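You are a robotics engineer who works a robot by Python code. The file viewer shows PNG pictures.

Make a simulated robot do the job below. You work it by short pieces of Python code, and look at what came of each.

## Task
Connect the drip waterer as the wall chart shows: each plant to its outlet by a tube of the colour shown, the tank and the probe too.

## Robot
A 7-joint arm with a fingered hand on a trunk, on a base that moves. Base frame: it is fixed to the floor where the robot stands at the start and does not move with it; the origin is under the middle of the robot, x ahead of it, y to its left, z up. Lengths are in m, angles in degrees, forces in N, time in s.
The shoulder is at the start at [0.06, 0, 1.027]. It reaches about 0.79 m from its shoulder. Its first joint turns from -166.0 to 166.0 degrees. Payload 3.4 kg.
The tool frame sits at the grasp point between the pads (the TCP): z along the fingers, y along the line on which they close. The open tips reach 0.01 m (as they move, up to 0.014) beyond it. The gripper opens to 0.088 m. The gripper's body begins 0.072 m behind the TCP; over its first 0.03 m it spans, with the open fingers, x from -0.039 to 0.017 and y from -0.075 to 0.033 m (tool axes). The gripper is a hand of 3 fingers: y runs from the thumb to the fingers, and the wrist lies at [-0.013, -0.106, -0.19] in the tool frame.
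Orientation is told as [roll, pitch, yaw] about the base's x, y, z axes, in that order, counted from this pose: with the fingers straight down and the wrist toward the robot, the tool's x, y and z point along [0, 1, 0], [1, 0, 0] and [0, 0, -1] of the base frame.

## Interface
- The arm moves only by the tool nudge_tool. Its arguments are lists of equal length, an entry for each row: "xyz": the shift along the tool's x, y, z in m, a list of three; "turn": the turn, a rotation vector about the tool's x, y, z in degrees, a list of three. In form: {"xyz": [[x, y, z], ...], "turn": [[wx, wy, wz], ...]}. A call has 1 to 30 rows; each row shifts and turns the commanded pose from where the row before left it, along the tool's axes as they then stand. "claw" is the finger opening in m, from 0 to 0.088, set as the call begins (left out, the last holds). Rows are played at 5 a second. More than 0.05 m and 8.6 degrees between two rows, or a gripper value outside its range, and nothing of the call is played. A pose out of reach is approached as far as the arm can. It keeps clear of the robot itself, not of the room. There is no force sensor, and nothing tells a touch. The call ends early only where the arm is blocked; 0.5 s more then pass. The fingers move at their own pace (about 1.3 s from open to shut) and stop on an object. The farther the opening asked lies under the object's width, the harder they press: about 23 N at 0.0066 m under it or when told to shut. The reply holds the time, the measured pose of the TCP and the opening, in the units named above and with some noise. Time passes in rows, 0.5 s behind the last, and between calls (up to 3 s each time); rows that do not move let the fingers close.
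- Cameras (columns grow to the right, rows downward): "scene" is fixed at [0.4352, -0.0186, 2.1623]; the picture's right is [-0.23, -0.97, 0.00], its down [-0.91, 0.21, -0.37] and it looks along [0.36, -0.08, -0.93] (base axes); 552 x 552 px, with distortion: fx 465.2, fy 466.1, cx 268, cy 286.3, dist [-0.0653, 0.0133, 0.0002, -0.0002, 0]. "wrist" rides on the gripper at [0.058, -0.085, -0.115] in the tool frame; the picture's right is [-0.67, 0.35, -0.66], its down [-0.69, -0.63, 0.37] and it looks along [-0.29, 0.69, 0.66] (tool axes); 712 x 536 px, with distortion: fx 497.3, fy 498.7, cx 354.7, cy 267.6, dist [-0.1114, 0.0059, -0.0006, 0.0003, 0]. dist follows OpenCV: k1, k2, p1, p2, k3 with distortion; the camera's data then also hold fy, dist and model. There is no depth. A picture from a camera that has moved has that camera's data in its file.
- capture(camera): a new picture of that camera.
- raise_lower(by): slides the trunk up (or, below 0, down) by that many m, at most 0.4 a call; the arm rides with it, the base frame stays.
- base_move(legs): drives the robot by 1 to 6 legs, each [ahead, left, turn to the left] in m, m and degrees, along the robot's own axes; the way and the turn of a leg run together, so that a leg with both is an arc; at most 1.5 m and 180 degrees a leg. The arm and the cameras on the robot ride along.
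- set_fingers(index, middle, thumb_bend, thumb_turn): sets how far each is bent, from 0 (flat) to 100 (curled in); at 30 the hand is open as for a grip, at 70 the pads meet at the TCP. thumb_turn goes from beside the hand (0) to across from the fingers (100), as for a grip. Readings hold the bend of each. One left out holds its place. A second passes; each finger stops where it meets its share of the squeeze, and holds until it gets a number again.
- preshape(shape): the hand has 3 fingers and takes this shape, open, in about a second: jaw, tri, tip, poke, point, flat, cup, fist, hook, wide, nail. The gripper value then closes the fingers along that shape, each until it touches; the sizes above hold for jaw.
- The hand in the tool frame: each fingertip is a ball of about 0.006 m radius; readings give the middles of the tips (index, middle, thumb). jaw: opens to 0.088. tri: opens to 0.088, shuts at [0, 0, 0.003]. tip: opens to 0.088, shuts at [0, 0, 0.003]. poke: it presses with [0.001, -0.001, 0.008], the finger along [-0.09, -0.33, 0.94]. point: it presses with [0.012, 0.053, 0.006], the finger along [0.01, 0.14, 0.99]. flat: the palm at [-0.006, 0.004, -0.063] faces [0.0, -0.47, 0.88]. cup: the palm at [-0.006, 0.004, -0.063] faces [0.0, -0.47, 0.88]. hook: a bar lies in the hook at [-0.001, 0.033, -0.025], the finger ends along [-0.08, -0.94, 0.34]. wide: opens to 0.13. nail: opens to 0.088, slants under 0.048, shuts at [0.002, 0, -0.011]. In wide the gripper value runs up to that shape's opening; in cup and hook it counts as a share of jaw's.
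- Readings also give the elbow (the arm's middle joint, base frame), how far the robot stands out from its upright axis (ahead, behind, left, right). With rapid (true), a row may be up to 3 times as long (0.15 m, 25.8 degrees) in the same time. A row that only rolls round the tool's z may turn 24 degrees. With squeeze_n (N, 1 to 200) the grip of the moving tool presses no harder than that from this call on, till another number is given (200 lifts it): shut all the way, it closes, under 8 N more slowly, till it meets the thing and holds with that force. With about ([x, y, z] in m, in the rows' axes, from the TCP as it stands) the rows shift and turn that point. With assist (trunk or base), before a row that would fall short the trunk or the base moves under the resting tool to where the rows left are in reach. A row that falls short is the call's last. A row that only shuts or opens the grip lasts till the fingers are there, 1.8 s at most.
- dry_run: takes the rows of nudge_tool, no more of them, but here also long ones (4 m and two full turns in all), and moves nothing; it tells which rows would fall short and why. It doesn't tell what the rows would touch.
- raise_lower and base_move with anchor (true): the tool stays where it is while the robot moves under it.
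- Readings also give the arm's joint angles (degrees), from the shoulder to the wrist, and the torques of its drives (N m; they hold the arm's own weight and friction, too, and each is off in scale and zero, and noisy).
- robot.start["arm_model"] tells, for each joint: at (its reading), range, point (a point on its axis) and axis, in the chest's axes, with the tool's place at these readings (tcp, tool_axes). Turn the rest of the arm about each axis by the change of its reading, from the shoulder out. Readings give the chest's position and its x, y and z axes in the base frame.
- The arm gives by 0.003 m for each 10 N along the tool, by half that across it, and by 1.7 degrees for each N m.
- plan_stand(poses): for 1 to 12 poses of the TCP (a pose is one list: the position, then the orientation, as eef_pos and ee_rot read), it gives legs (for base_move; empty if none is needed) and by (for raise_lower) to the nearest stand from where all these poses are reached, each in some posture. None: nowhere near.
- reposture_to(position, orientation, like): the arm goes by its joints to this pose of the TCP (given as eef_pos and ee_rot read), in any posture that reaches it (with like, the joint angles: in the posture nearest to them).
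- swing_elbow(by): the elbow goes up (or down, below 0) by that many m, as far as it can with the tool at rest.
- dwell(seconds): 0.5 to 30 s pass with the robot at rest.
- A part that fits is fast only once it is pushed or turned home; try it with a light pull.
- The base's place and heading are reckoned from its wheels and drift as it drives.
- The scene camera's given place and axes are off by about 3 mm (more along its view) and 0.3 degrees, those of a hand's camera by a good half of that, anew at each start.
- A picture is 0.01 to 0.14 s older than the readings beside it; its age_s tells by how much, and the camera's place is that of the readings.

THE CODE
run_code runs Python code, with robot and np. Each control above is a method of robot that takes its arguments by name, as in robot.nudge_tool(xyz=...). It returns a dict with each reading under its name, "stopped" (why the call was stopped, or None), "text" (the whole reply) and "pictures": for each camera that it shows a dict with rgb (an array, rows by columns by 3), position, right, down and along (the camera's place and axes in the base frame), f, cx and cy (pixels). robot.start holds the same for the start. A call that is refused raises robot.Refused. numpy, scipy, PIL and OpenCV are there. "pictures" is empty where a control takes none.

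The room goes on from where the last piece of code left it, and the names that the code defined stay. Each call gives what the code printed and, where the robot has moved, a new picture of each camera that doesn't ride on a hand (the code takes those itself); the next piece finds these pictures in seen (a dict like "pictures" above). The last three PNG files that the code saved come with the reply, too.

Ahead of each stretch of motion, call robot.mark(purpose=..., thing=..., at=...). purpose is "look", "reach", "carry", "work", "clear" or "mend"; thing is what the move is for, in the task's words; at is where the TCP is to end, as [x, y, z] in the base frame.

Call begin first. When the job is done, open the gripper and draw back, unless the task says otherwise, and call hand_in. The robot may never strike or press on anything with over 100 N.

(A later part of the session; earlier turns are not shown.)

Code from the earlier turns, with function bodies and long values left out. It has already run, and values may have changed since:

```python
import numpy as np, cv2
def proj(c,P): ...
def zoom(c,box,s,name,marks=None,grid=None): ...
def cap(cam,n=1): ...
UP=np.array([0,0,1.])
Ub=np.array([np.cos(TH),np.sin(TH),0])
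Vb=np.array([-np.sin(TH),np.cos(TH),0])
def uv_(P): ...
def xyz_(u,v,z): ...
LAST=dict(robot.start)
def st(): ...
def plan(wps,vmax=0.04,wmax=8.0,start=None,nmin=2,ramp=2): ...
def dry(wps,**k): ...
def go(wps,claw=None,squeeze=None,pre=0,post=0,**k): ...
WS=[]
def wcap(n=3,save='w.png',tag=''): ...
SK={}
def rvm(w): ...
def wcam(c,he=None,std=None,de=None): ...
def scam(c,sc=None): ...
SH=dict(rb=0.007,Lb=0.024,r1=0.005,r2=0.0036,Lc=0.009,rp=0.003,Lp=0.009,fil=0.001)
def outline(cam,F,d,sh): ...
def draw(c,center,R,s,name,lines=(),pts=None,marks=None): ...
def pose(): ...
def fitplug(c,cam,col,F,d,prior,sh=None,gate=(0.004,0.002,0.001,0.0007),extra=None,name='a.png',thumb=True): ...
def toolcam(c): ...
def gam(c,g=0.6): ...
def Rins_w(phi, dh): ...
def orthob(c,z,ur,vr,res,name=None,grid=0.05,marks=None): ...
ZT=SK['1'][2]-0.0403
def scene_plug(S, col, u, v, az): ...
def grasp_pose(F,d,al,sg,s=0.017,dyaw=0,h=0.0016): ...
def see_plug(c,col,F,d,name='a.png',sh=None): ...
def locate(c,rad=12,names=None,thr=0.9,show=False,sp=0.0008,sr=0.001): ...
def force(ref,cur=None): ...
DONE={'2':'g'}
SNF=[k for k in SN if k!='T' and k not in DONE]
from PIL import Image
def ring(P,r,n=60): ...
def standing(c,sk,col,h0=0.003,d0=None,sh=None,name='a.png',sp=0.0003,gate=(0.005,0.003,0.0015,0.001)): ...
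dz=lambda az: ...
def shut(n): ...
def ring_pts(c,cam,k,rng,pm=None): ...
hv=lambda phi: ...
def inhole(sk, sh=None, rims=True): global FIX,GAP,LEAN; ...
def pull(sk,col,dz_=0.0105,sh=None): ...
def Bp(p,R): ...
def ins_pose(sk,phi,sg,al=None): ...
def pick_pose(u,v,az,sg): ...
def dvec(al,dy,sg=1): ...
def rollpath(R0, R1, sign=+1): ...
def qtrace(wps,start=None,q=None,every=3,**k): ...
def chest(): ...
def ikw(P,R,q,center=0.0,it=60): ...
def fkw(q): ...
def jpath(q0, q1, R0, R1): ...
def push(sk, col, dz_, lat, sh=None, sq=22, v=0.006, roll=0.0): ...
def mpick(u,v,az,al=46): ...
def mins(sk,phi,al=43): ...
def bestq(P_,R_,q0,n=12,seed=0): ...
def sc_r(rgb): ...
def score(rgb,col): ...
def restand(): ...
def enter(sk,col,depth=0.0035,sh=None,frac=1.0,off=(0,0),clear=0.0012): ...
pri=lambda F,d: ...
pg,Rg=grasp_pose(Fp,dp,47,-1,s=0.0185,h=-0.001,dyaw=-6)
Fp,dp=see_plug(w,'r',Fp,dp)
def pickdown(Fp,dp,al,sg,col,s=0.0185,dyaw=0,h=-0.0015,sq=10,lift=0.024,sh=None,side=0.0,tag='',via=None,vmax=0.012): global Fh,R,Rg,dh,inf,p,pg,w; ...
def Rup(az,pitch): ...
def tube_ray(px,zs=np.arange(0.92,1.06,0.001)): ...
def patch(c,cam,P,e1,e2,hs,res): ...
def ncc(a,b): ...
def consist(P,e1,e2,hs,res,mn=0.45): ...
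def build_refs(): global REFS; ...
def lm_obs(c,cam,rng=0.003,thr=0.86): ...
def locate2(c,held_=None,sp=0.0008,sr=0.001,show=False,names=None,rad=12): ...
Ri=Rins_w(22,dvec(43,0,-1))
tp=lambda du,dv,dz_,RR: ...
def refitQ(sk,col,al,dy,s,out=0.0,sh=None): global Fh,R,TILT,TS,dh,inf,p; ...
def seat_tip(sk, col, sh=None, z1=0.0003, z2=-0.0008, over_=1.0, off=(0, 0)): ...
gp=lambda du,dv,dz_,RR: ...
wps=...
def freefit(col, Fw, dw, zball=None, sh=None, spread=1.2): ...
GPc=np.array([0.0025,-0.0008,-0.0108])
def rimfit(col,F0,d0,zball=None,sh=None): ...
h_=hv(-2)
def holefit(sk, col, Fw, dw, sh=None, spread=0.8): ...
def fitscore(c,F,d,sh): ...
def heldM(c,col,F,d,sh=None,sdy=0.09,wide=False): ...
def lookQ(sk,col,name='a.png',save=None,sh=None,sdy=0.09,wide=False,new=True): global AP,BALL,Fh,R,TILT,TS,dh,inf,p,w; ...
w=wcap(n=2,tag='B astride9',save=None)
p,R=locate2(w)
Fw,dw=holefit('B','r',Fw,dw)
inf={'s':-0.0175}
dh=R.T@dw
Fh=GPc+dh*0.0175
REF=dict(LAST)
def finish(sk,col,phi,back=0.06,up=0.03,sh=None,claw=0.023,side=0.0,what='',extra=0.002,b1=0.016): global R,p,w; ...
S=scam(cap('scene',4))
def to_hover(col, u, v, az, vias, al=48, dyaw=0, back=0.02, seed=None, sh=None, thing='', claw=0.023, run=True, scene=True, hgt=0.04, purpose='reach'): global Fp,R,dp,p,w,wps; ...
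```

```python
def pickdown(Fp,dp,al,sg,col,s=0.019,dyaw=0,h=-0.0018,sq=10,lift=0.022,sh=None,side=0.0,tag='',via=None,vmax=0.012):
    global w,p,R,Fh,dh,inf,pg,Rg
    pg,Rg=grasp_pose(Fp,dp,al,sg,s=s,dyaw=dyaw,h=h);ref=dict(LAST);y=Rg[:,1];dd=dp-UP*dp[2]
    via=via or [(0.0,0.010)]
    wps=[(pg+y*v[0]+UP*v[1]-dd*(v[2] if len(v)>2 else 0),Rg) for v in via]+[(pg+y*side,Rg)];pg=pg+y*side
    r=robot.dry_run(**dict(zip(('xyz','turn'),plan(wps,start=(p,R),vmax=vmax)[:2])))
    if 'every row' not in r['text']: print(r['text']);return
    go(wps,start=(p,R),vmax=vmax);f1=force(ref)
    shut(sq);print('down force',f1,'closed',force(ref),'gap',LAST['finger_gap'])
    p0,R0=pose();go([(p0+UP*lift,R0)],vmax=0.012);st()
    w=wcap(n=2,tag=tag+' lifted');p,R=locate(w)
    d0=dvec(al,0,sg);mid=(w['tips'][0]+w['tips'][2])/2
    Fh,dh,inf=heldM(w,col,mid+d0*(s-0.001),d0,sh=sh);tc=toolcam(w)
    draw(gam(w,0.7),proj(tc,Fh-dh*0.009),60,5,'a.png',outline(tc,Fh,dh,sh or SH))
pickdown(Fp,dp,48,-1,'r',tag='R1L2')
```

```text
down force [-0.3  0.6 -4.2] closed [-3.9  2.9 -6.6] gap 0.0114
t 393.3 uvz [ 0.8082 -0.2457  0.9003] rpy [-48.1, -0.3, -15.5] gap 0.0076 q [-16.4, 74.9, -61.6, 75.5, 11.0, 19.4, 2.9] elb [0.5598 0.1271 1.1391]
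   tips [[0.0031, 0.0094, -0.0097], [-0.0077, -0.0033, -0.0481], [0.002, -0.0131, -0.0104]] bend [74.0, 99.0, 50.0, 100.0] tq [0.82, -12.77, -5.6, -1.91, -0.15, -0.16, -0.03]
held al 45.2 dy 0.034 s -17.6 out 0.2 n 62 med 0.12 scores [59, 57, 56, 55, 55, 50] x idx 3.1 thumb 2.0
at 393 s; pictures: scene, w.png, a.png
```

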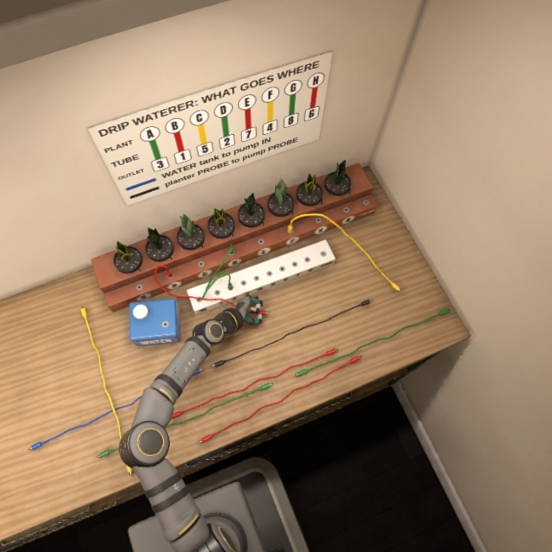

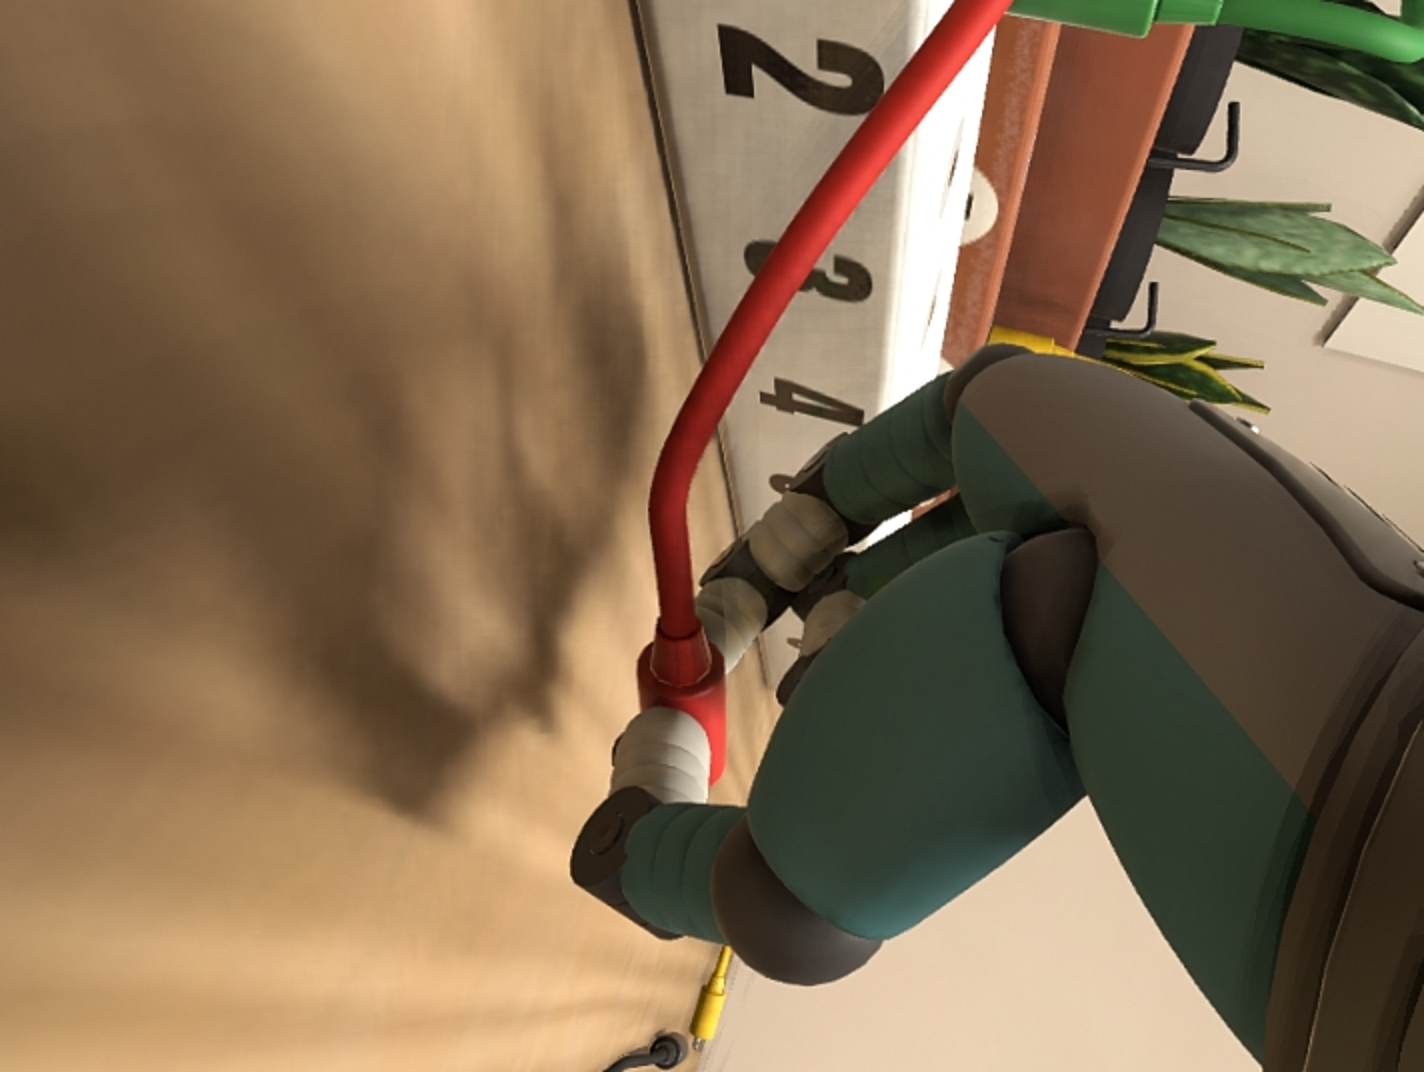

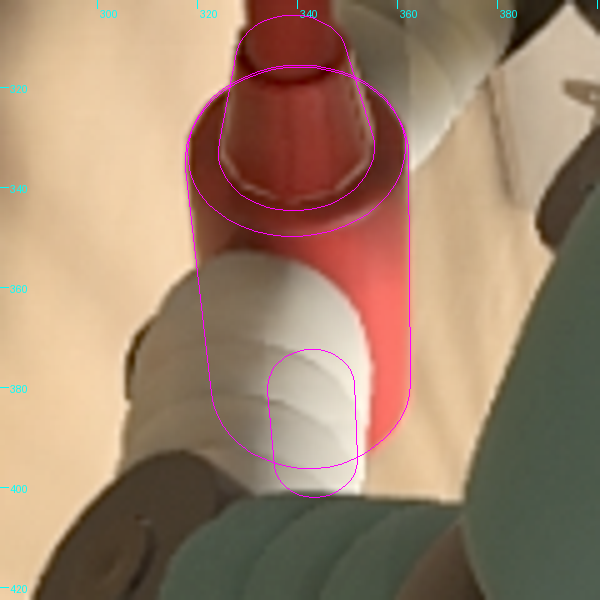

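```python
def carry(sk,col,phi,vias,al=None,hgt=0.017,seed=None,thing='',sq=20,run=True,sh=None,vmax=0.035,pre_end=(0.012,0.028),scene_=True):
    global p,R,wps,Ri,S,REF
    sh=sh or SH;p,R=pose() if 'de' not in w else (p,R)
    d_=dh if al is None else dvec(al,0,-1);Ri=Rins_w(phi,d_);G=Fh+dh*inf['s'];pe=SK[sk]+UP*(hgt-inf['s'])-Ri@G
    q0=np.array(LAST['joint angles']);q1=bestq(pe,Ri,q0 if seed is None else np.array(seed,float));f=jpath(q0,q1,R,Ri)
    wps=[(xyz_(*a[:3]),f(a[3])) for a in vias]+[(pe+UP*pre_end[1]-hv(phi)*pre_end[0],Ri),(pe,Ri)]
    r=dry(wps,start=(p,R),vmax=vmax)
    if 'every row' not in r['text'] or not run: qtrace(wps,start=(p,R),vmax=vmax);return
    robot.mark(purpose='carry',thing=thing,at=list(map(float,pe-UP*hgt)))
    go(wps,start=(p,R),vmax=vmax,claw=0.0,squeeze=sq);st()
    lookQ(sk,col,save='w.png',wide=True,sh=sh);REF=dict(LAST)
    if scene_:
        S=scam(cap('scene',2));c_=uv_(SK[sk]);orthob(S,0.93,(0.72,1.1),(c_[1]-0.28,c_[1]+0.28),0.0006,'o.png')
carry('1','r',-18,[(0.803,-0.232,0.96,0.12),(0.80,-0.16,1.045,0.55),(0.845,-0.12,1.04,0.95)],al=41,thing='red tube to outlet 1',seed=[-20,75,-60,70,10,35,125],run=False)
```

```text
16 43 [-25  74 -64  71  11  26 127]
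19 42 [-26  76 -67  71  17  26 123]
22 41 [-27  77 -68  71  20  27 122]
24 40 [-27  77 -68  71  21  27 121]
20 rows: every row is in reach
fingertips at the last pose, as now bent (base frame): [[0.918, 0.0, 0.955], [0.885, 0.017, 0.973], [0.92, 0.022, 0.955]]
0 [ 0.808 -0.242  0.913] [-18  73 -62  77  12  20   4] 0.0 cam [ 0.786 -0.093  0.948]
3 [ 0.802 -0.221  0.984] [-25  62 -69  85  17  22  13] 0.0 cam [ 0.795 -0.074  1.032]
6 [ 0.8   -0.185  1.031] [-35  59 -77  92  24  26  28] 0.0 cam [ 0.803 -0.046  1.097]
9 [ 0.801 -0.155  1.045] [-43  60 -84  98  32  27  45] 0.0 cam [ 0.805 -0.027  1.131]
12 [ 0.818 -0.13   1.043] [-47  66 -87  99  42  29  65] 0.0 cam [ 0.815 -0.017  1.149]
15 [ 0.856 -0.123  1.033] [-44  75 -88  92  50  33  88] 0.0 cam [ 0.84  -0.024  1.15 ]
18 [ 0.91  -0.144  0.959] [-31  87 -84  73  53  33 102] 0.1 cam [ 0.89  -0.048  1.078]
19 [ 0.915 -0.145  0.946] [-30  89 -84  71  53  33 104] 0.0 cam [ 0.895 -0.05   1.065]
at 393 s; pictures: scene
```

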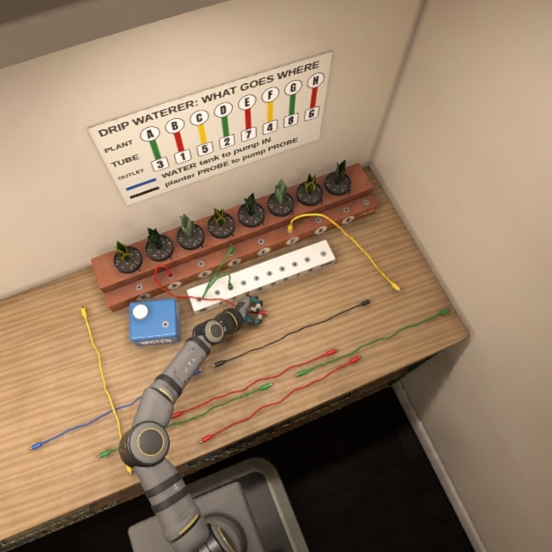

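```python
carry('1','r',-18,[(0.803,-0.232,0.96,0.12),(0.80,-0.16,1.045,0.55),(0.845,-0.12,1.04,0.95)],al=41,thing='red tube to outlet 1',seed=[-20,75,-60,70,10,35,125],hgt=0.015)
```

```text
17 43 [-25  74 -64  71  12  26 127]
19 41 [-26  76 -67  71  18  26 123]
22 40 [-27  77 -68  71  20  26 122]
24 40 [-27  77 -68  71  21  27 121]
20 rows: every row is in reach
fingertips at the last pose, as now bent (base frame): [[0.918, 0.0, 0.953], [0.885, 0.017, 0.971], [0.92, 0.022, 0.953]]
t 398.0 uvz [ 0.9126 -0.1479  0.9446] rpy [48.8, 0.3, -98.0] gap 0.004 q [-29.3, 87.9, -83.0, 71.9, 52.5, 32.1, 102.7] elb [0.5483 0.1804 1.0924]
   tips [[0.0045, 0.007, -0.0103], [-0.0066, -0.0005, -0.0494], [0.0022, -0.0105, -0.0121]] bend [75.0, 100.0, 50.0, 100.0] tq [0.65, -12.05, -5.71, 0.12, -0.06, -0.48, -0.09]
held al 15.5 dy 0.101 s -18.0 out 1.1 n 41 med 0.10 scores [47, 47, 46, 45, 44, 42, 41, 20, -10] x idx 4.5 thumb 2.2
   sd [0.2 0.1 0.2] tip-sock [-12.5   0.8  10.4] ball [-11.3   0.7  13. ] tilt [-26.    2.4] axis at pinch [-0.6 -0.4 34.7] t 398.0
at 398 s; pictures: scene, w.png, a.png, o.png
```

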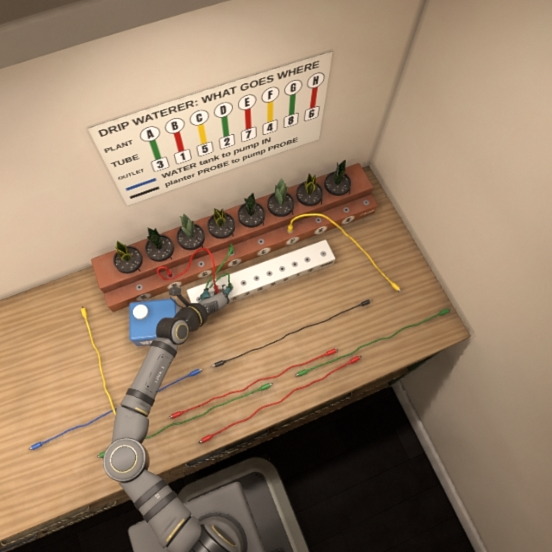

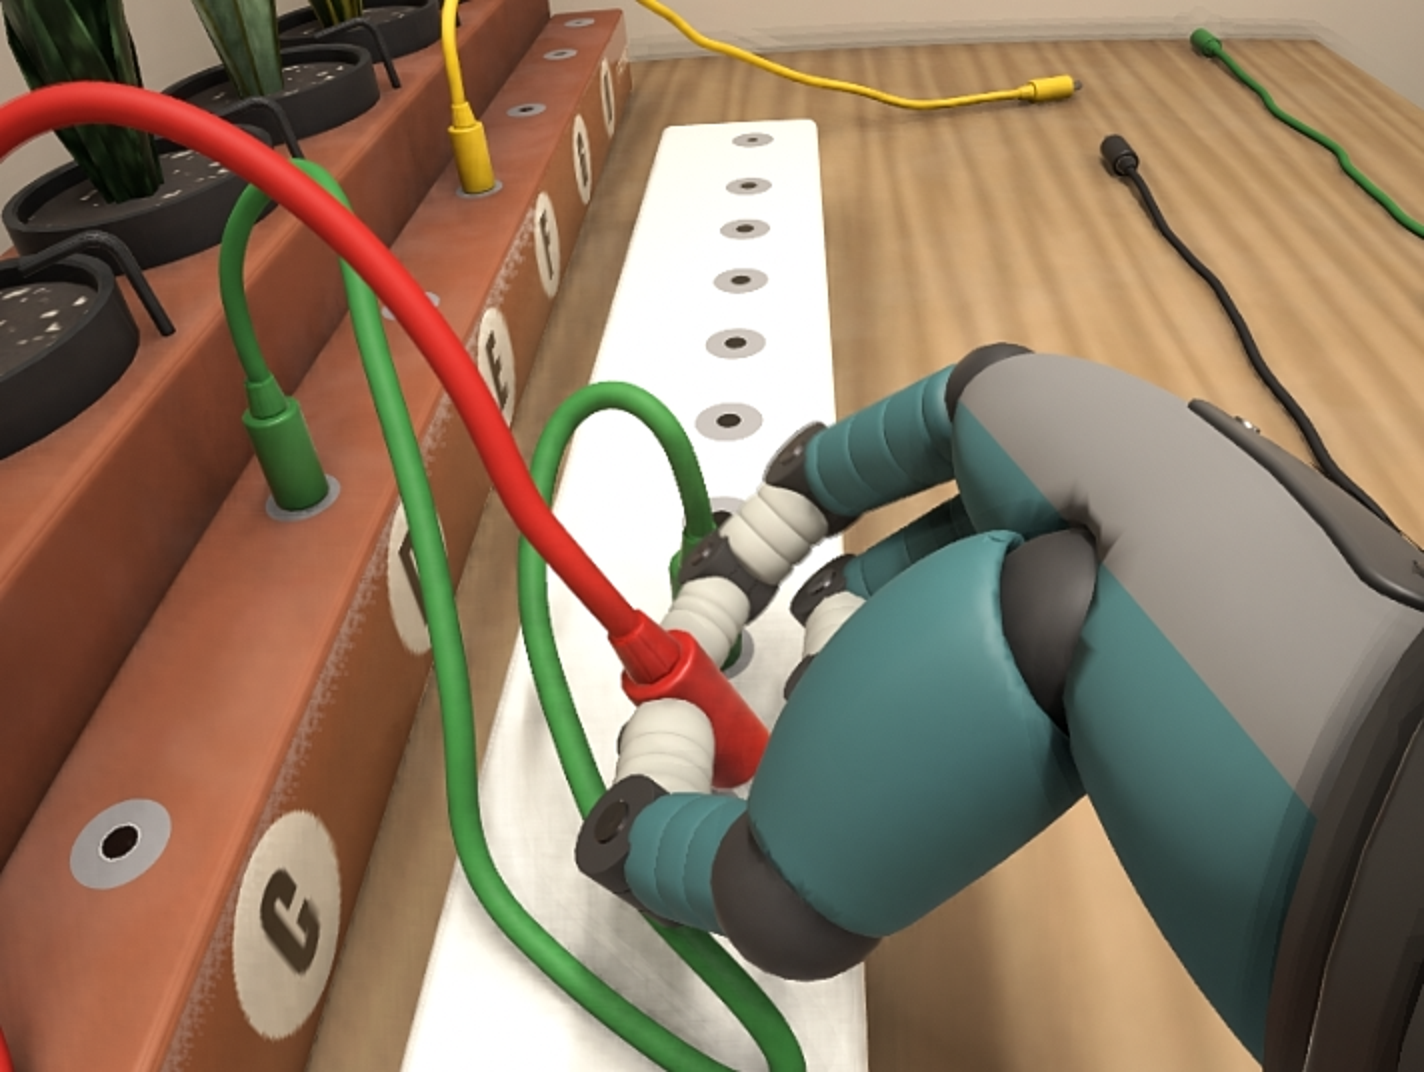

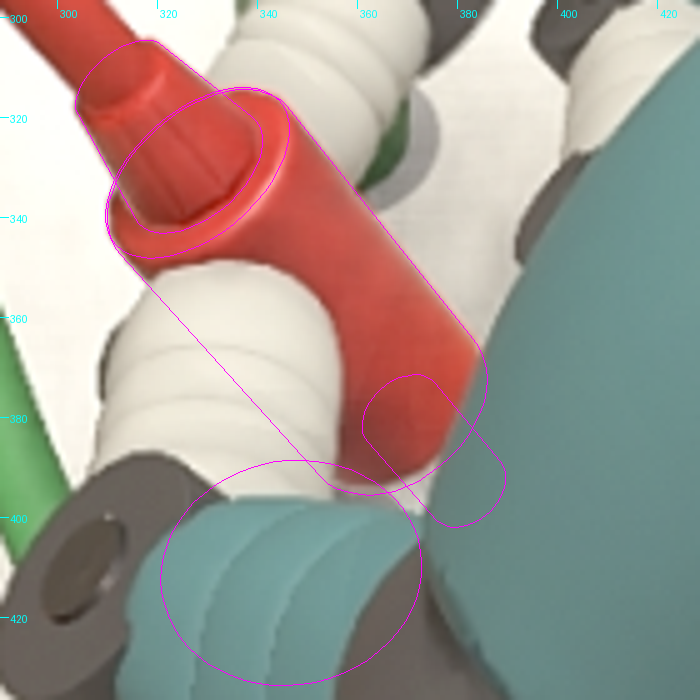

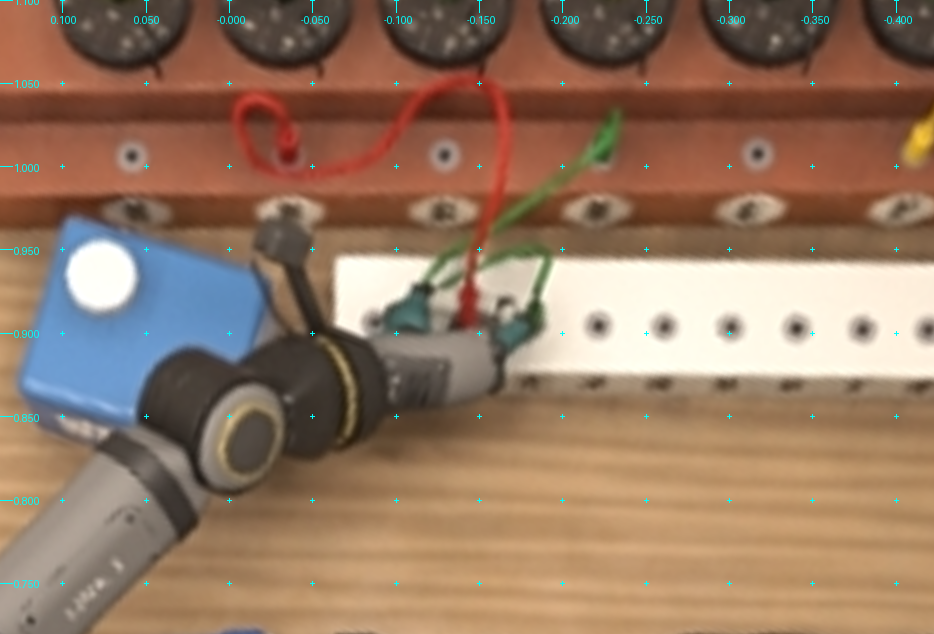

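```python
def hover_tip(sk,col,phi,al,hgt=0.002,sh=None):
    global REF
    sh=sh or SH;Ri=Rins_w(phi,dvec(al,0,-1));Cc=Fh+dh*(sh['Lp']-sh['rp'])
    go([(SK[sk]+UP*(sh['rp']+hgt)-Ri@Cc,Ri)],start=(p,R),vmax=0.008,wmax=5);st();lookQ(sk,col,sh=sh);REF=dict(LAST)
def tip_in(sk,col,sh=None,z1=0.0006,z2=0.0002,frac=1.0,off=(0,0),end=(0,0),roll=0.0,sq=None):
    # tip into the hole as the plug leans, then the pinch over the hole, no pressing
    global dh,Fh
    sh=sh or SH;Cc=Fh+dh*(sh['Lp']-sh['rp']);G=Fh+dh*inf['s'];lev=np.linalg.norm(Cc-G);H=SK[sk]+Ub*off[0]+Vb*off[1]
    y=R[:,1]-UP*R[2,1];y/=np.linalg.norm(y);ly=-(R@dh)@y;Rn=rvm(np.cross(y,UP)*ly*roll)@R
    dn=-UP*frac+(R@dh)*(1-frac);dn/=np.linalg.norm(dn)
    go([(H+UP*(sh['rp']+0.0003)-R@Cc,R),(H+UP*z1-R@Cc,R),(H+UP*z2-dn*lev+Ub*end[0]+Vb*end[1]-Rn@G,Rn)],start=(p,R),vmax=0.0035,squeeze=sq);print('force',force(REF))
    dh=Rn.T@dn;Fh=G-dh*inf['s'];lookQ(sk,col,sh=sh,wide=abs(TILT).max()>10);inhole(sk,sh)
hover_tip('1','r',-24,36)
```

```text
t 399.6 uvz [ 0.9245 -0.1501  0.9388] rpy [53.8, -0.1, -104.5] gap 0.0035 q [-27.3, 96.2, -90.0, 63.8, 49.8, 38.5, 120.5] elb [0.5524 0.1707 1.0595]
   tips [[0.0045, 0.007, -0.0103], [-0.0066, -0.0005, -0.0494], [0.0012, -0.011, -0.0116]] bend [75.0, 100.0, 50.0, 100.0] tq [1.56, -11.62, -5.94, 0.71, -0.35, -0.28, 0.02]
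held al 15.5 dy 0.170 s -17.5 out 0.5 n 45 med 0.16 scores [42, 42, 41, 40, 40, 36] x idx 4.5 thumb 1.2
   sd [0.2 0.1 0.2] tip-sock [-1.2 -1.   2.5] ball [-0.1 -1.   5.1] tilt [-22.7  -0.7] axis at pinch [ 9.  -0.7 26.9] t 399.6
at 400 s; pictures: scene, a.png
```

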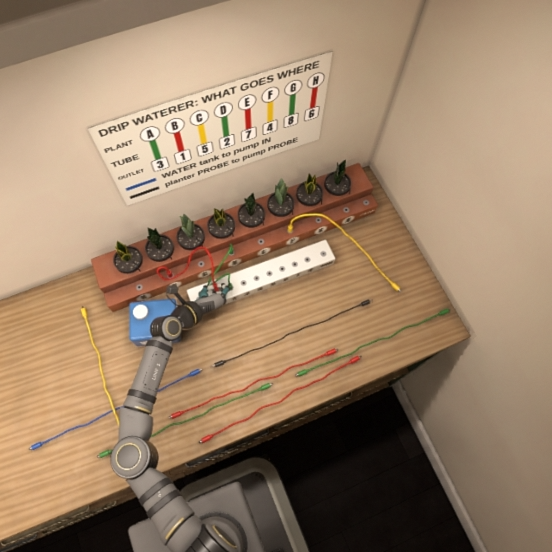

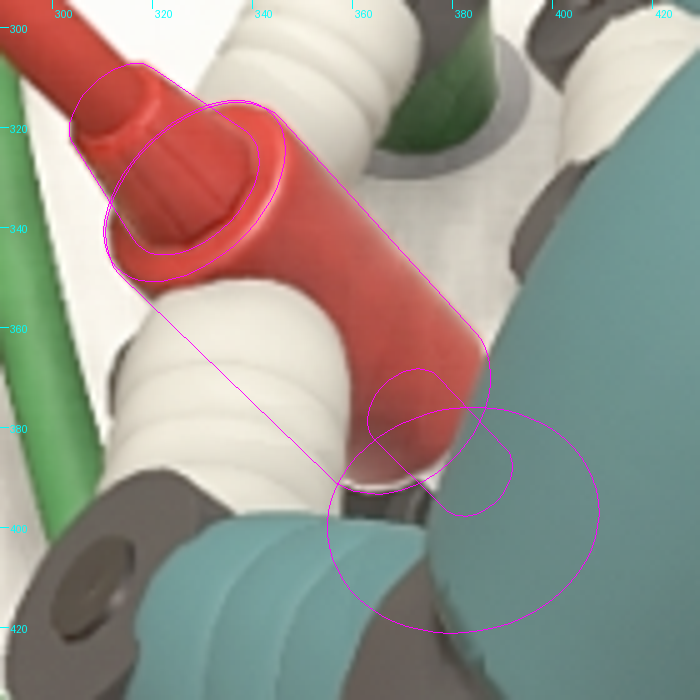

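```python
robot.mark(purpose='work',thing='red tube in outlet 1',at=list(map(float,SK['1']+UP*0.017-R@GPc)))
tip_in('1','r',end=(-0.0003,0.0003));st()
```

```text
force [-0.8  2.  -2.5]
held al 12.2 dy 0.049 s -16.7 out -0.2 n 47 med 0.13 scores [45, 43, 42, 41, 41, 41, 41, 38, -3] x idx 2.8 thumb 1.7
   sd [0.2 0.1 0.2] tip-sock [-11.6   3.4   0.3] ball [-10.5   3.    2.9] tilt [-22.8   6.9] axis at pinch [-1.6  0.3 23.8] t 401.8
   in hole: gap 5.0 lean [ 5.2 -4.3] fix [-2.3  1.9] {'n': 11, 'med': 0.82, 'dl': np.float64(-0.01)}
t 401.8 uvz [ 0.9143 -0.1499  0.9364] rpy [53.8, -0.1, -104.5] gap 0.003 q [-29.6, 97.1, -90.4, 68.1, 53.0, 37.4, 117.8] elb [0.5452 0.1776 1.0557]
   tips [[0.0028, 0.0066, -0.0097], [-0.0066, -0.0005, -0.0494], [0.0017, -0.0106, -0.0122]] bend [75.0, 100.0, 50.0, 100.0] tq [0.33, -10.66, -4.61, 0.51, -0.02, 0.1, -0.13]
at 402 s; pictures: scene, a.png
```

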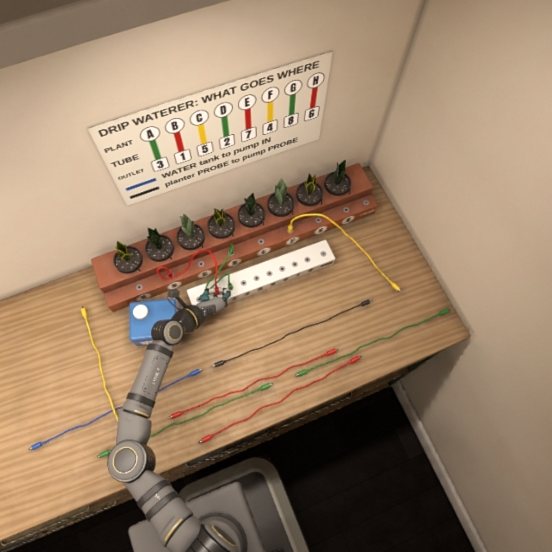

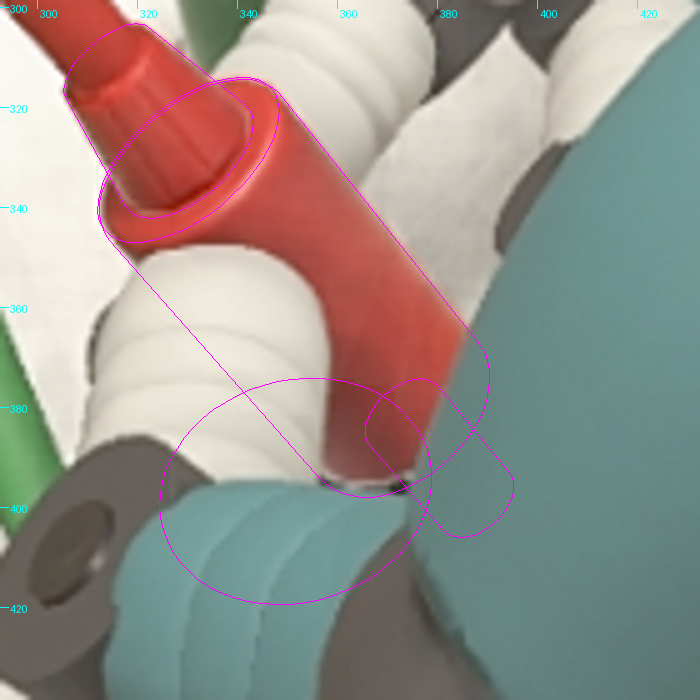

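```python
cs=[[c for c in WS if c.get('tag')=='B Q' and abs(c['q'][4]-65.5)<1][0],[c for c in WS if c.get('tag')=='1 Q'][0],w]
ims=[np.array(Image.fromarray(c['rgb'][280:420,290:410]).resize((480,560),Image.BICUBIC)) for c in cs]
Image.fromarray(np.concatenate(ims,1)).save('b.png')
Image.fromarray(w['rgb']).resize((1424,1072),Image.BICUBIC).save('w.png')
for c in cs: print(c['tips'].tolist())
print(LAST['text'])
```

```text
[[0.0032, 0.0083, -0.0104], [-0.0066, -0.0024, -0.05], [0.0034, -0.0125, -0.0107]]
[[0.0045, 0.007, -0.0103], [-0.0066, -0.0005, -0.0494], [0.0022, -0.0105, -0.0121]]
[[0.0028, 0.0066, -0.0097], [-0.0066, -0.0005, -0.0494], [0.0017, -0.0106, -0.0122]]
clock: 401.8
eef_pos: [0.9265, 0.0063, 0.9364]
ee_rot: [53.8, -0.1, -104.5]
finger_gap: 0.003
shape: nail
bend: [75.0, 100.0, 50.0, 100.0]
fingertips: [[0.0028, 0.0066, -0.0097], [-0.0066, -0.0005, -0.0494], [0.0017, -0.0106, -0.0122]]
joint angles: [-29.6, 97.1, -90.4, 68.1, 53.0, 37.4, 117.8]
joint torques: [0.33, -10.66, -4.61, 0.51, -0.02, 0.1, -0.13]
elbow: [0.5075, 0.2669, 1.0557]
joints allow a turn about the tool's z of: [100.0, -360.0]
trunk travel left (down, up): [-0.56, 0.03]
robot x, y, heading: [0.2277, 0.1235, 9.6]
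stands out: [0.682, 0.251, 0.262, 0.27]
chest position: [0.2284, 0.1248, 1.0863]
chest axes: [[0.9865, 0.164, 0.0], [-0.164, 0.9865, -0.0004], [-0.0001, 0.0004, 1.0]]
at 402 s; pictures: b.png, w.png
```

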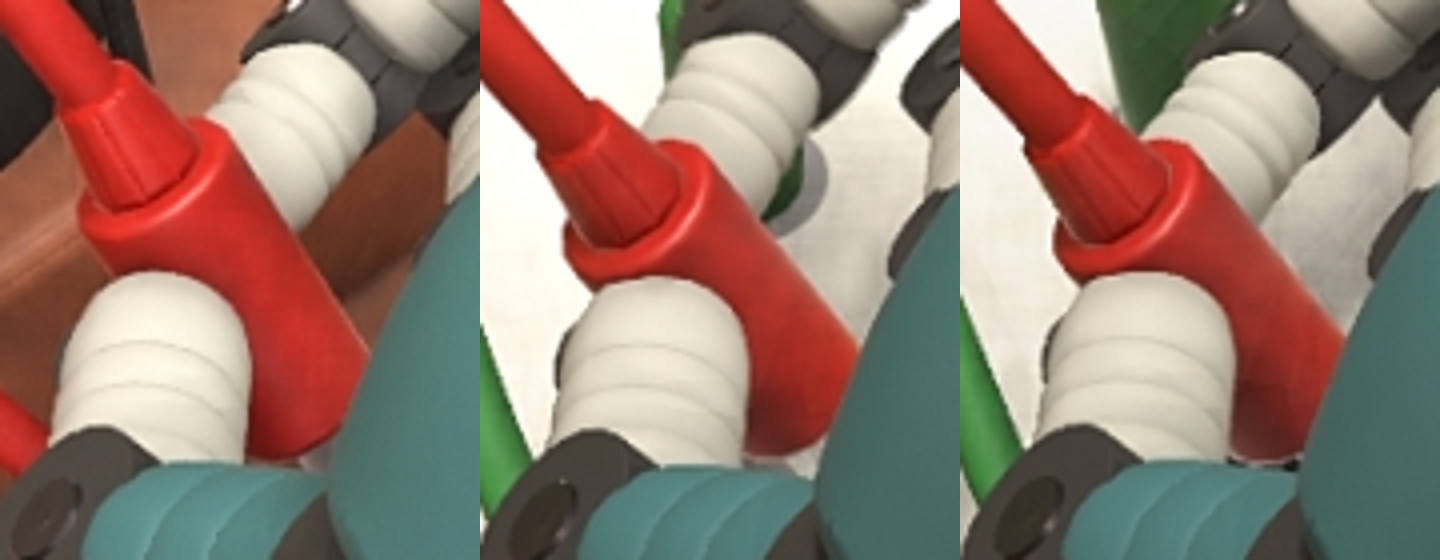

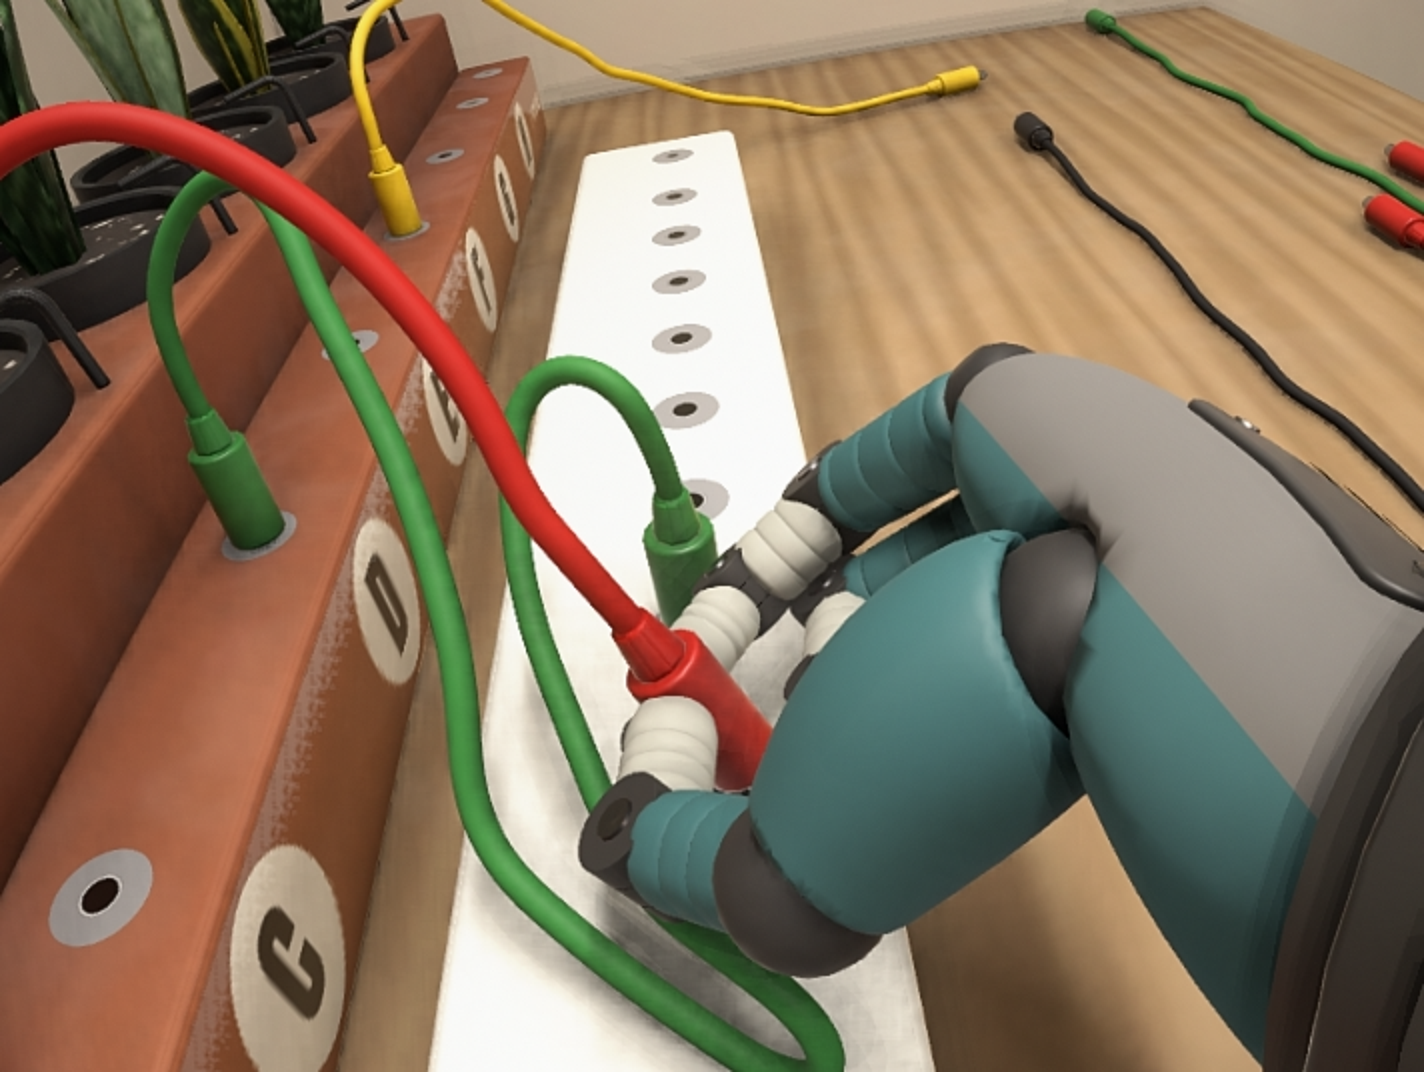

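```python
def ball_in(sk,col,sh=None,z1=-0.0002,off=(0,0),lift=0.0015):
    sh=sh or SH;Cc=Fh+dh*(sh['Lp']-sh['rp']);H=SK[sk]+Ub*off[0]+Vb*off[1];c0=p+R@Cc;wps=[]
    if np.linalg.norm((c0-H)[:2])>0.003 and c0[2]-H[2]<sh['rp']+lift: wps.append((p+UP*lift+(H-c0)*[.3,.3,0],R))
    wps+=[(H+UP*(sh['rp']+0.0008)-R@Cc,R),(H+UP*z1-R@Cc,R)]
    go(wps,start=(p,R),vmax=0.004);print('force',force(REF));lookQ(sk,col,sh=sh)
def upright(sk,col,sh=None,z2=-0.0002,end=(0,0),roll=0.0,sq=None):
    global dh,Fh
    sh=sh or SH;G=Fh+dh*inf['s'];lev=sh['Lp']-sh['rp']-inf['s']
    y=R[:,1]-UP*R[2,1];y/=np.linalg.norm(y);ly=-(R@dh)@y;Rn=rvm(np.cross(y,UP)*ly*roll)@R
    pe=SK[sk]+UP*(z2+lev)+Ub*end[0]+Vb*end[1]-Rn@G
    go([(p+(pe-p)*[.5,.5,.6],R),(pe,Rn)],start=(p,R),vmax=0.0035,squeeze=sq);print('force',force(REF))
    wide=abs(TILT).max()>10;dh=Rn.T@-UP;Fh=G-dh*inf['s'];lookQ(sk,col,sh=sh,wide=wide);inhole(sk,sh)
ball_in('1','r',off=(0.0004,0));st()
```

```text
force [-1.5  1.  -3.4]
held al 12.7 dy 0.034 s -17.0 out 0.6 n 47 med 0.17 scores [47, 44, 43, 42, 40, 36] x idx 4.1 thumb 1.7
   sd [0.2 0.1 0.2] tip-sock [-0.1  0.6 -1.7] ball [1.  0.2 0.8] tilt [-22.1   7.5] axis at pinch [ 9.7 -2.8 22.1] t 403.7
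t 403.7 uvz [ 0.9242 -0.1509  0.9343] rpy [54.0, -0.1, -104.4] gap 0.0039 q [-26.6, 97.8, -91.5, 63.0, 52.0, 38.9, 120.2] elb [0.55   0.1676 1.0515]
   tips [[0.0041, 0.0069, -0.0101], [-0.0066, -0.0005, -0.0494], [0.0017, -0.0108, -0.0122]] bend [75.0, 100.0, 50.0, 100.0] tq [1.42, -10.82, -3.81, 0.9, -0.04, 0.34, -0.19]
at 404 s; pictures: scene, a.png
```

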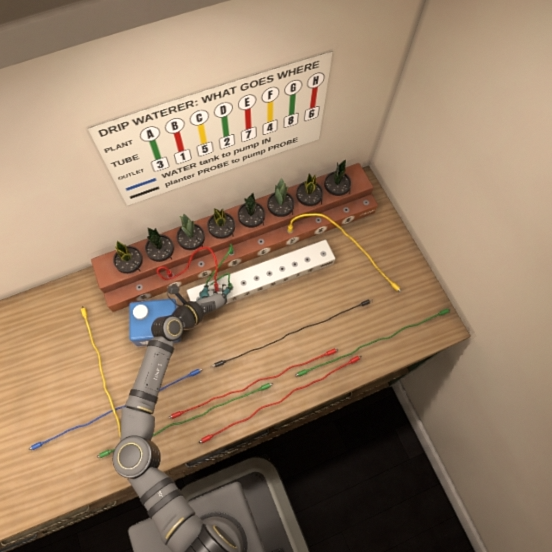

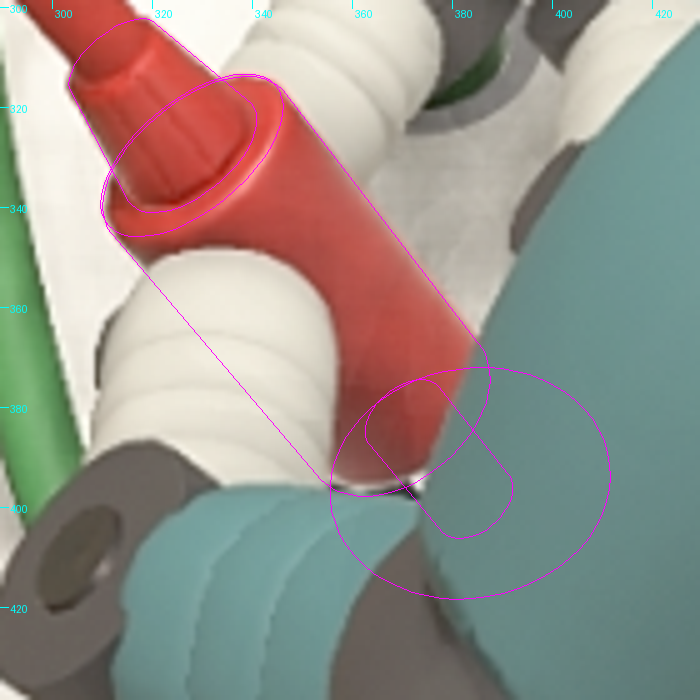

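```python
tc=toolcam(w);mid=(w['tips'][0]+w['tips'][2])/2
def hp(F,d):
    q=F+d*((mid-F)@d);return np.array([(q[1]-mid[1]-0.0004)/0.0008,(d[1]-0.08)/0.2])
F1,d1,i1=fitplug(w,tc,'r',Fh,dh,hp,gate=(0.002,0.0015,0.001),name='b.png')
s_=(mid-F1)@d1;print('al %.1f dy %.3f s %.1f out %.1f'%(np.degrees(np.arctan2(d1[2],-d1[0])),d1[1],s_*1e3,(F1+d1*s_-mid)@np.array([d1[2],0,-d1[0]])*1e3),i1['n'],i1['med'],i1['sd'],'ball',uv_(p+R@(F1+d1*0.0062)-SK['1'])*1e3,(F1+d1*s_-mid)[1])
zoom(gam(w,0.7),(340,360,400,420),14,'a.png')
```

```text
al 17.3 dy 0.096 s -18.0 out 1.6 107 0.20947237731188562 [0.2297 0.3373 0.388  0.5076 1.2822] ball [ 2.2689 -3.0214 -0.9147] 0.001146336644557441
at 404 s; pictures: b.png, a.png
```

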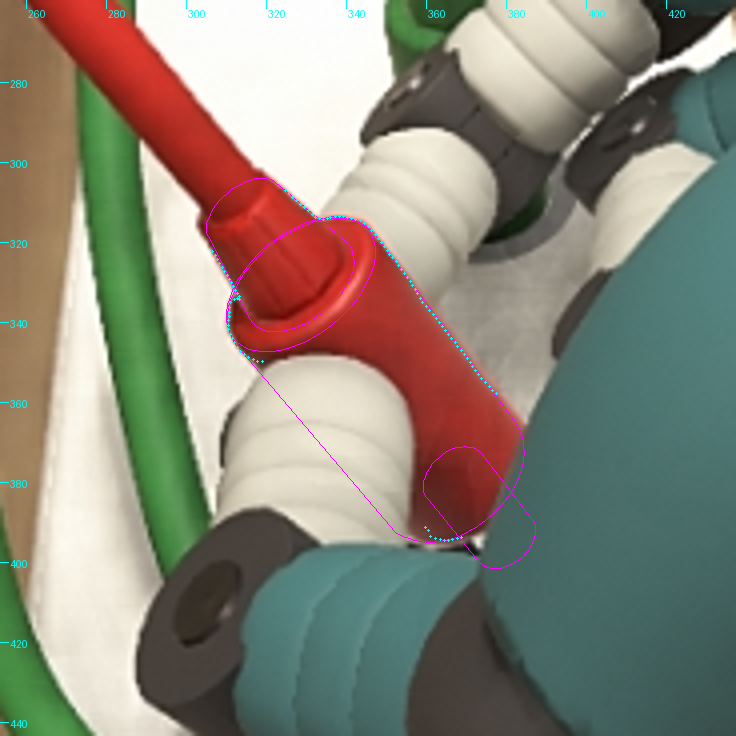

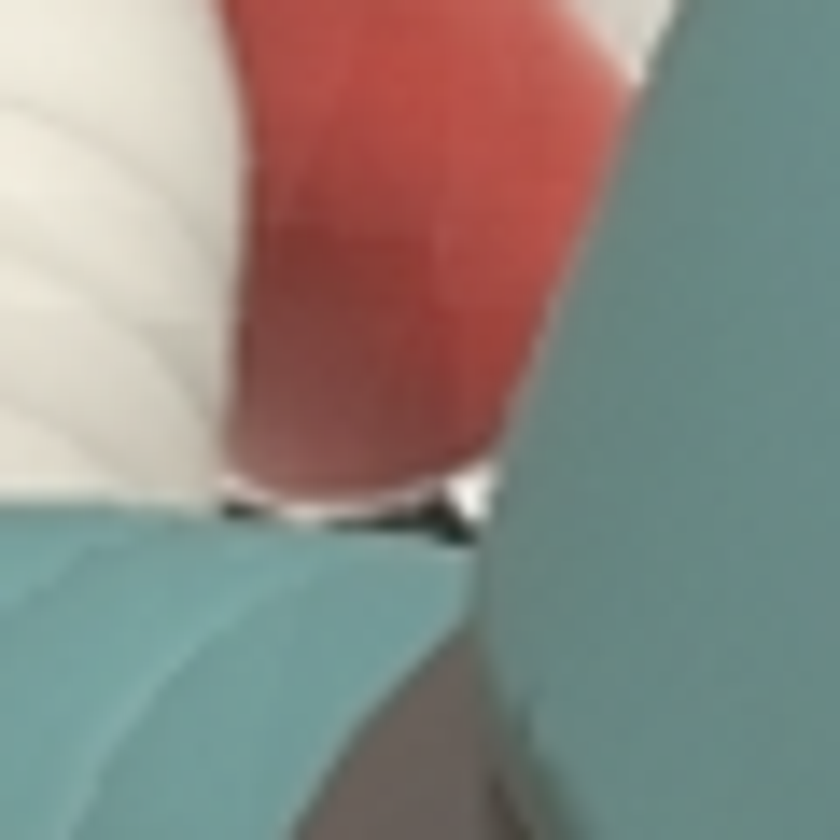

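```python
upright('1','r',z2=-0.0008,end=(-0.0003,0));st()
```

```text
force [-4.2  4.7 -4.6]
held al 42.6 dy -0.032 s -25.0 out -3.3 n 24 med 0.11 scores [21, 18, 18, 18, 17, 1, -1, -1, -1] x idx 2.9 thumb 3.2
   sd [0.3 0.2 0.3] tip-sock [  1.   -0.3 -12.5] ball [ 0.6 -0.3 -9.7] tilt [ 6.8 -1. ] axis at pinch [-3.   0.3 21.3] t 405.2
   in hole: gap -3.8 lean [-7.   0.3] fix [ 2.9 -0.1] {'n': 23, 'med': 0.13, 'dl': np.float64(0.05)}
t 405.2 uvz [ 0.9153 -0.1515  0.9332] rpy [54.1, -0.1, -104.6] gap 0.0034 q [-29.2, 97.3, -90.3, 67.5, 52.6, 37.1, 118.4] elb [0.5501 0.1766 1.0549]
   tips [[0.0029, 0.0062, -0.01], [-0.0071, -0.002, -0.0491], [0.0032, -0.01, -0.0116]] bend [75.0, 100.0, 50.0, 100.0] tq [-0.42, -9.85, -2.96, 0.63, 0.15, 0.86, -0.31]
at 405 s; pictures: scene, a.png
```

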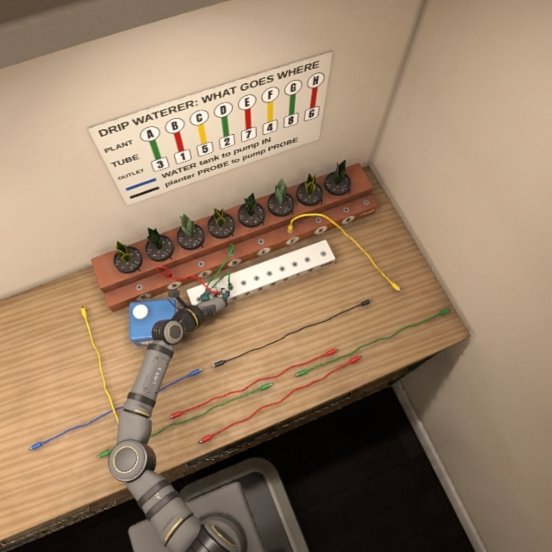

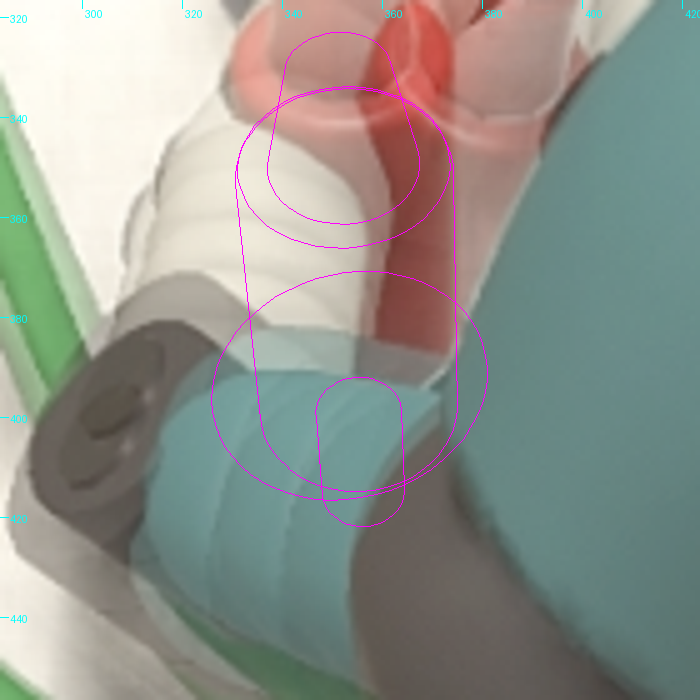

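```python
w=wcap(n=2,tag='1 slipped');p,R=locate2(w);cam=wcam(w,de=w['de'])
draw(gam(w,0.7),np.array([370,350.]),80,5,'a.png',[proj(cam,ring(SK['1'],0.009))])
S=scam(cap('scene',4));orthob(S,0.93,(0.8,1.1),(-0.3,0.1),0.0004,'o.png')
```

```text
at 406 s; pictures: w.png, a.png, o.png
```

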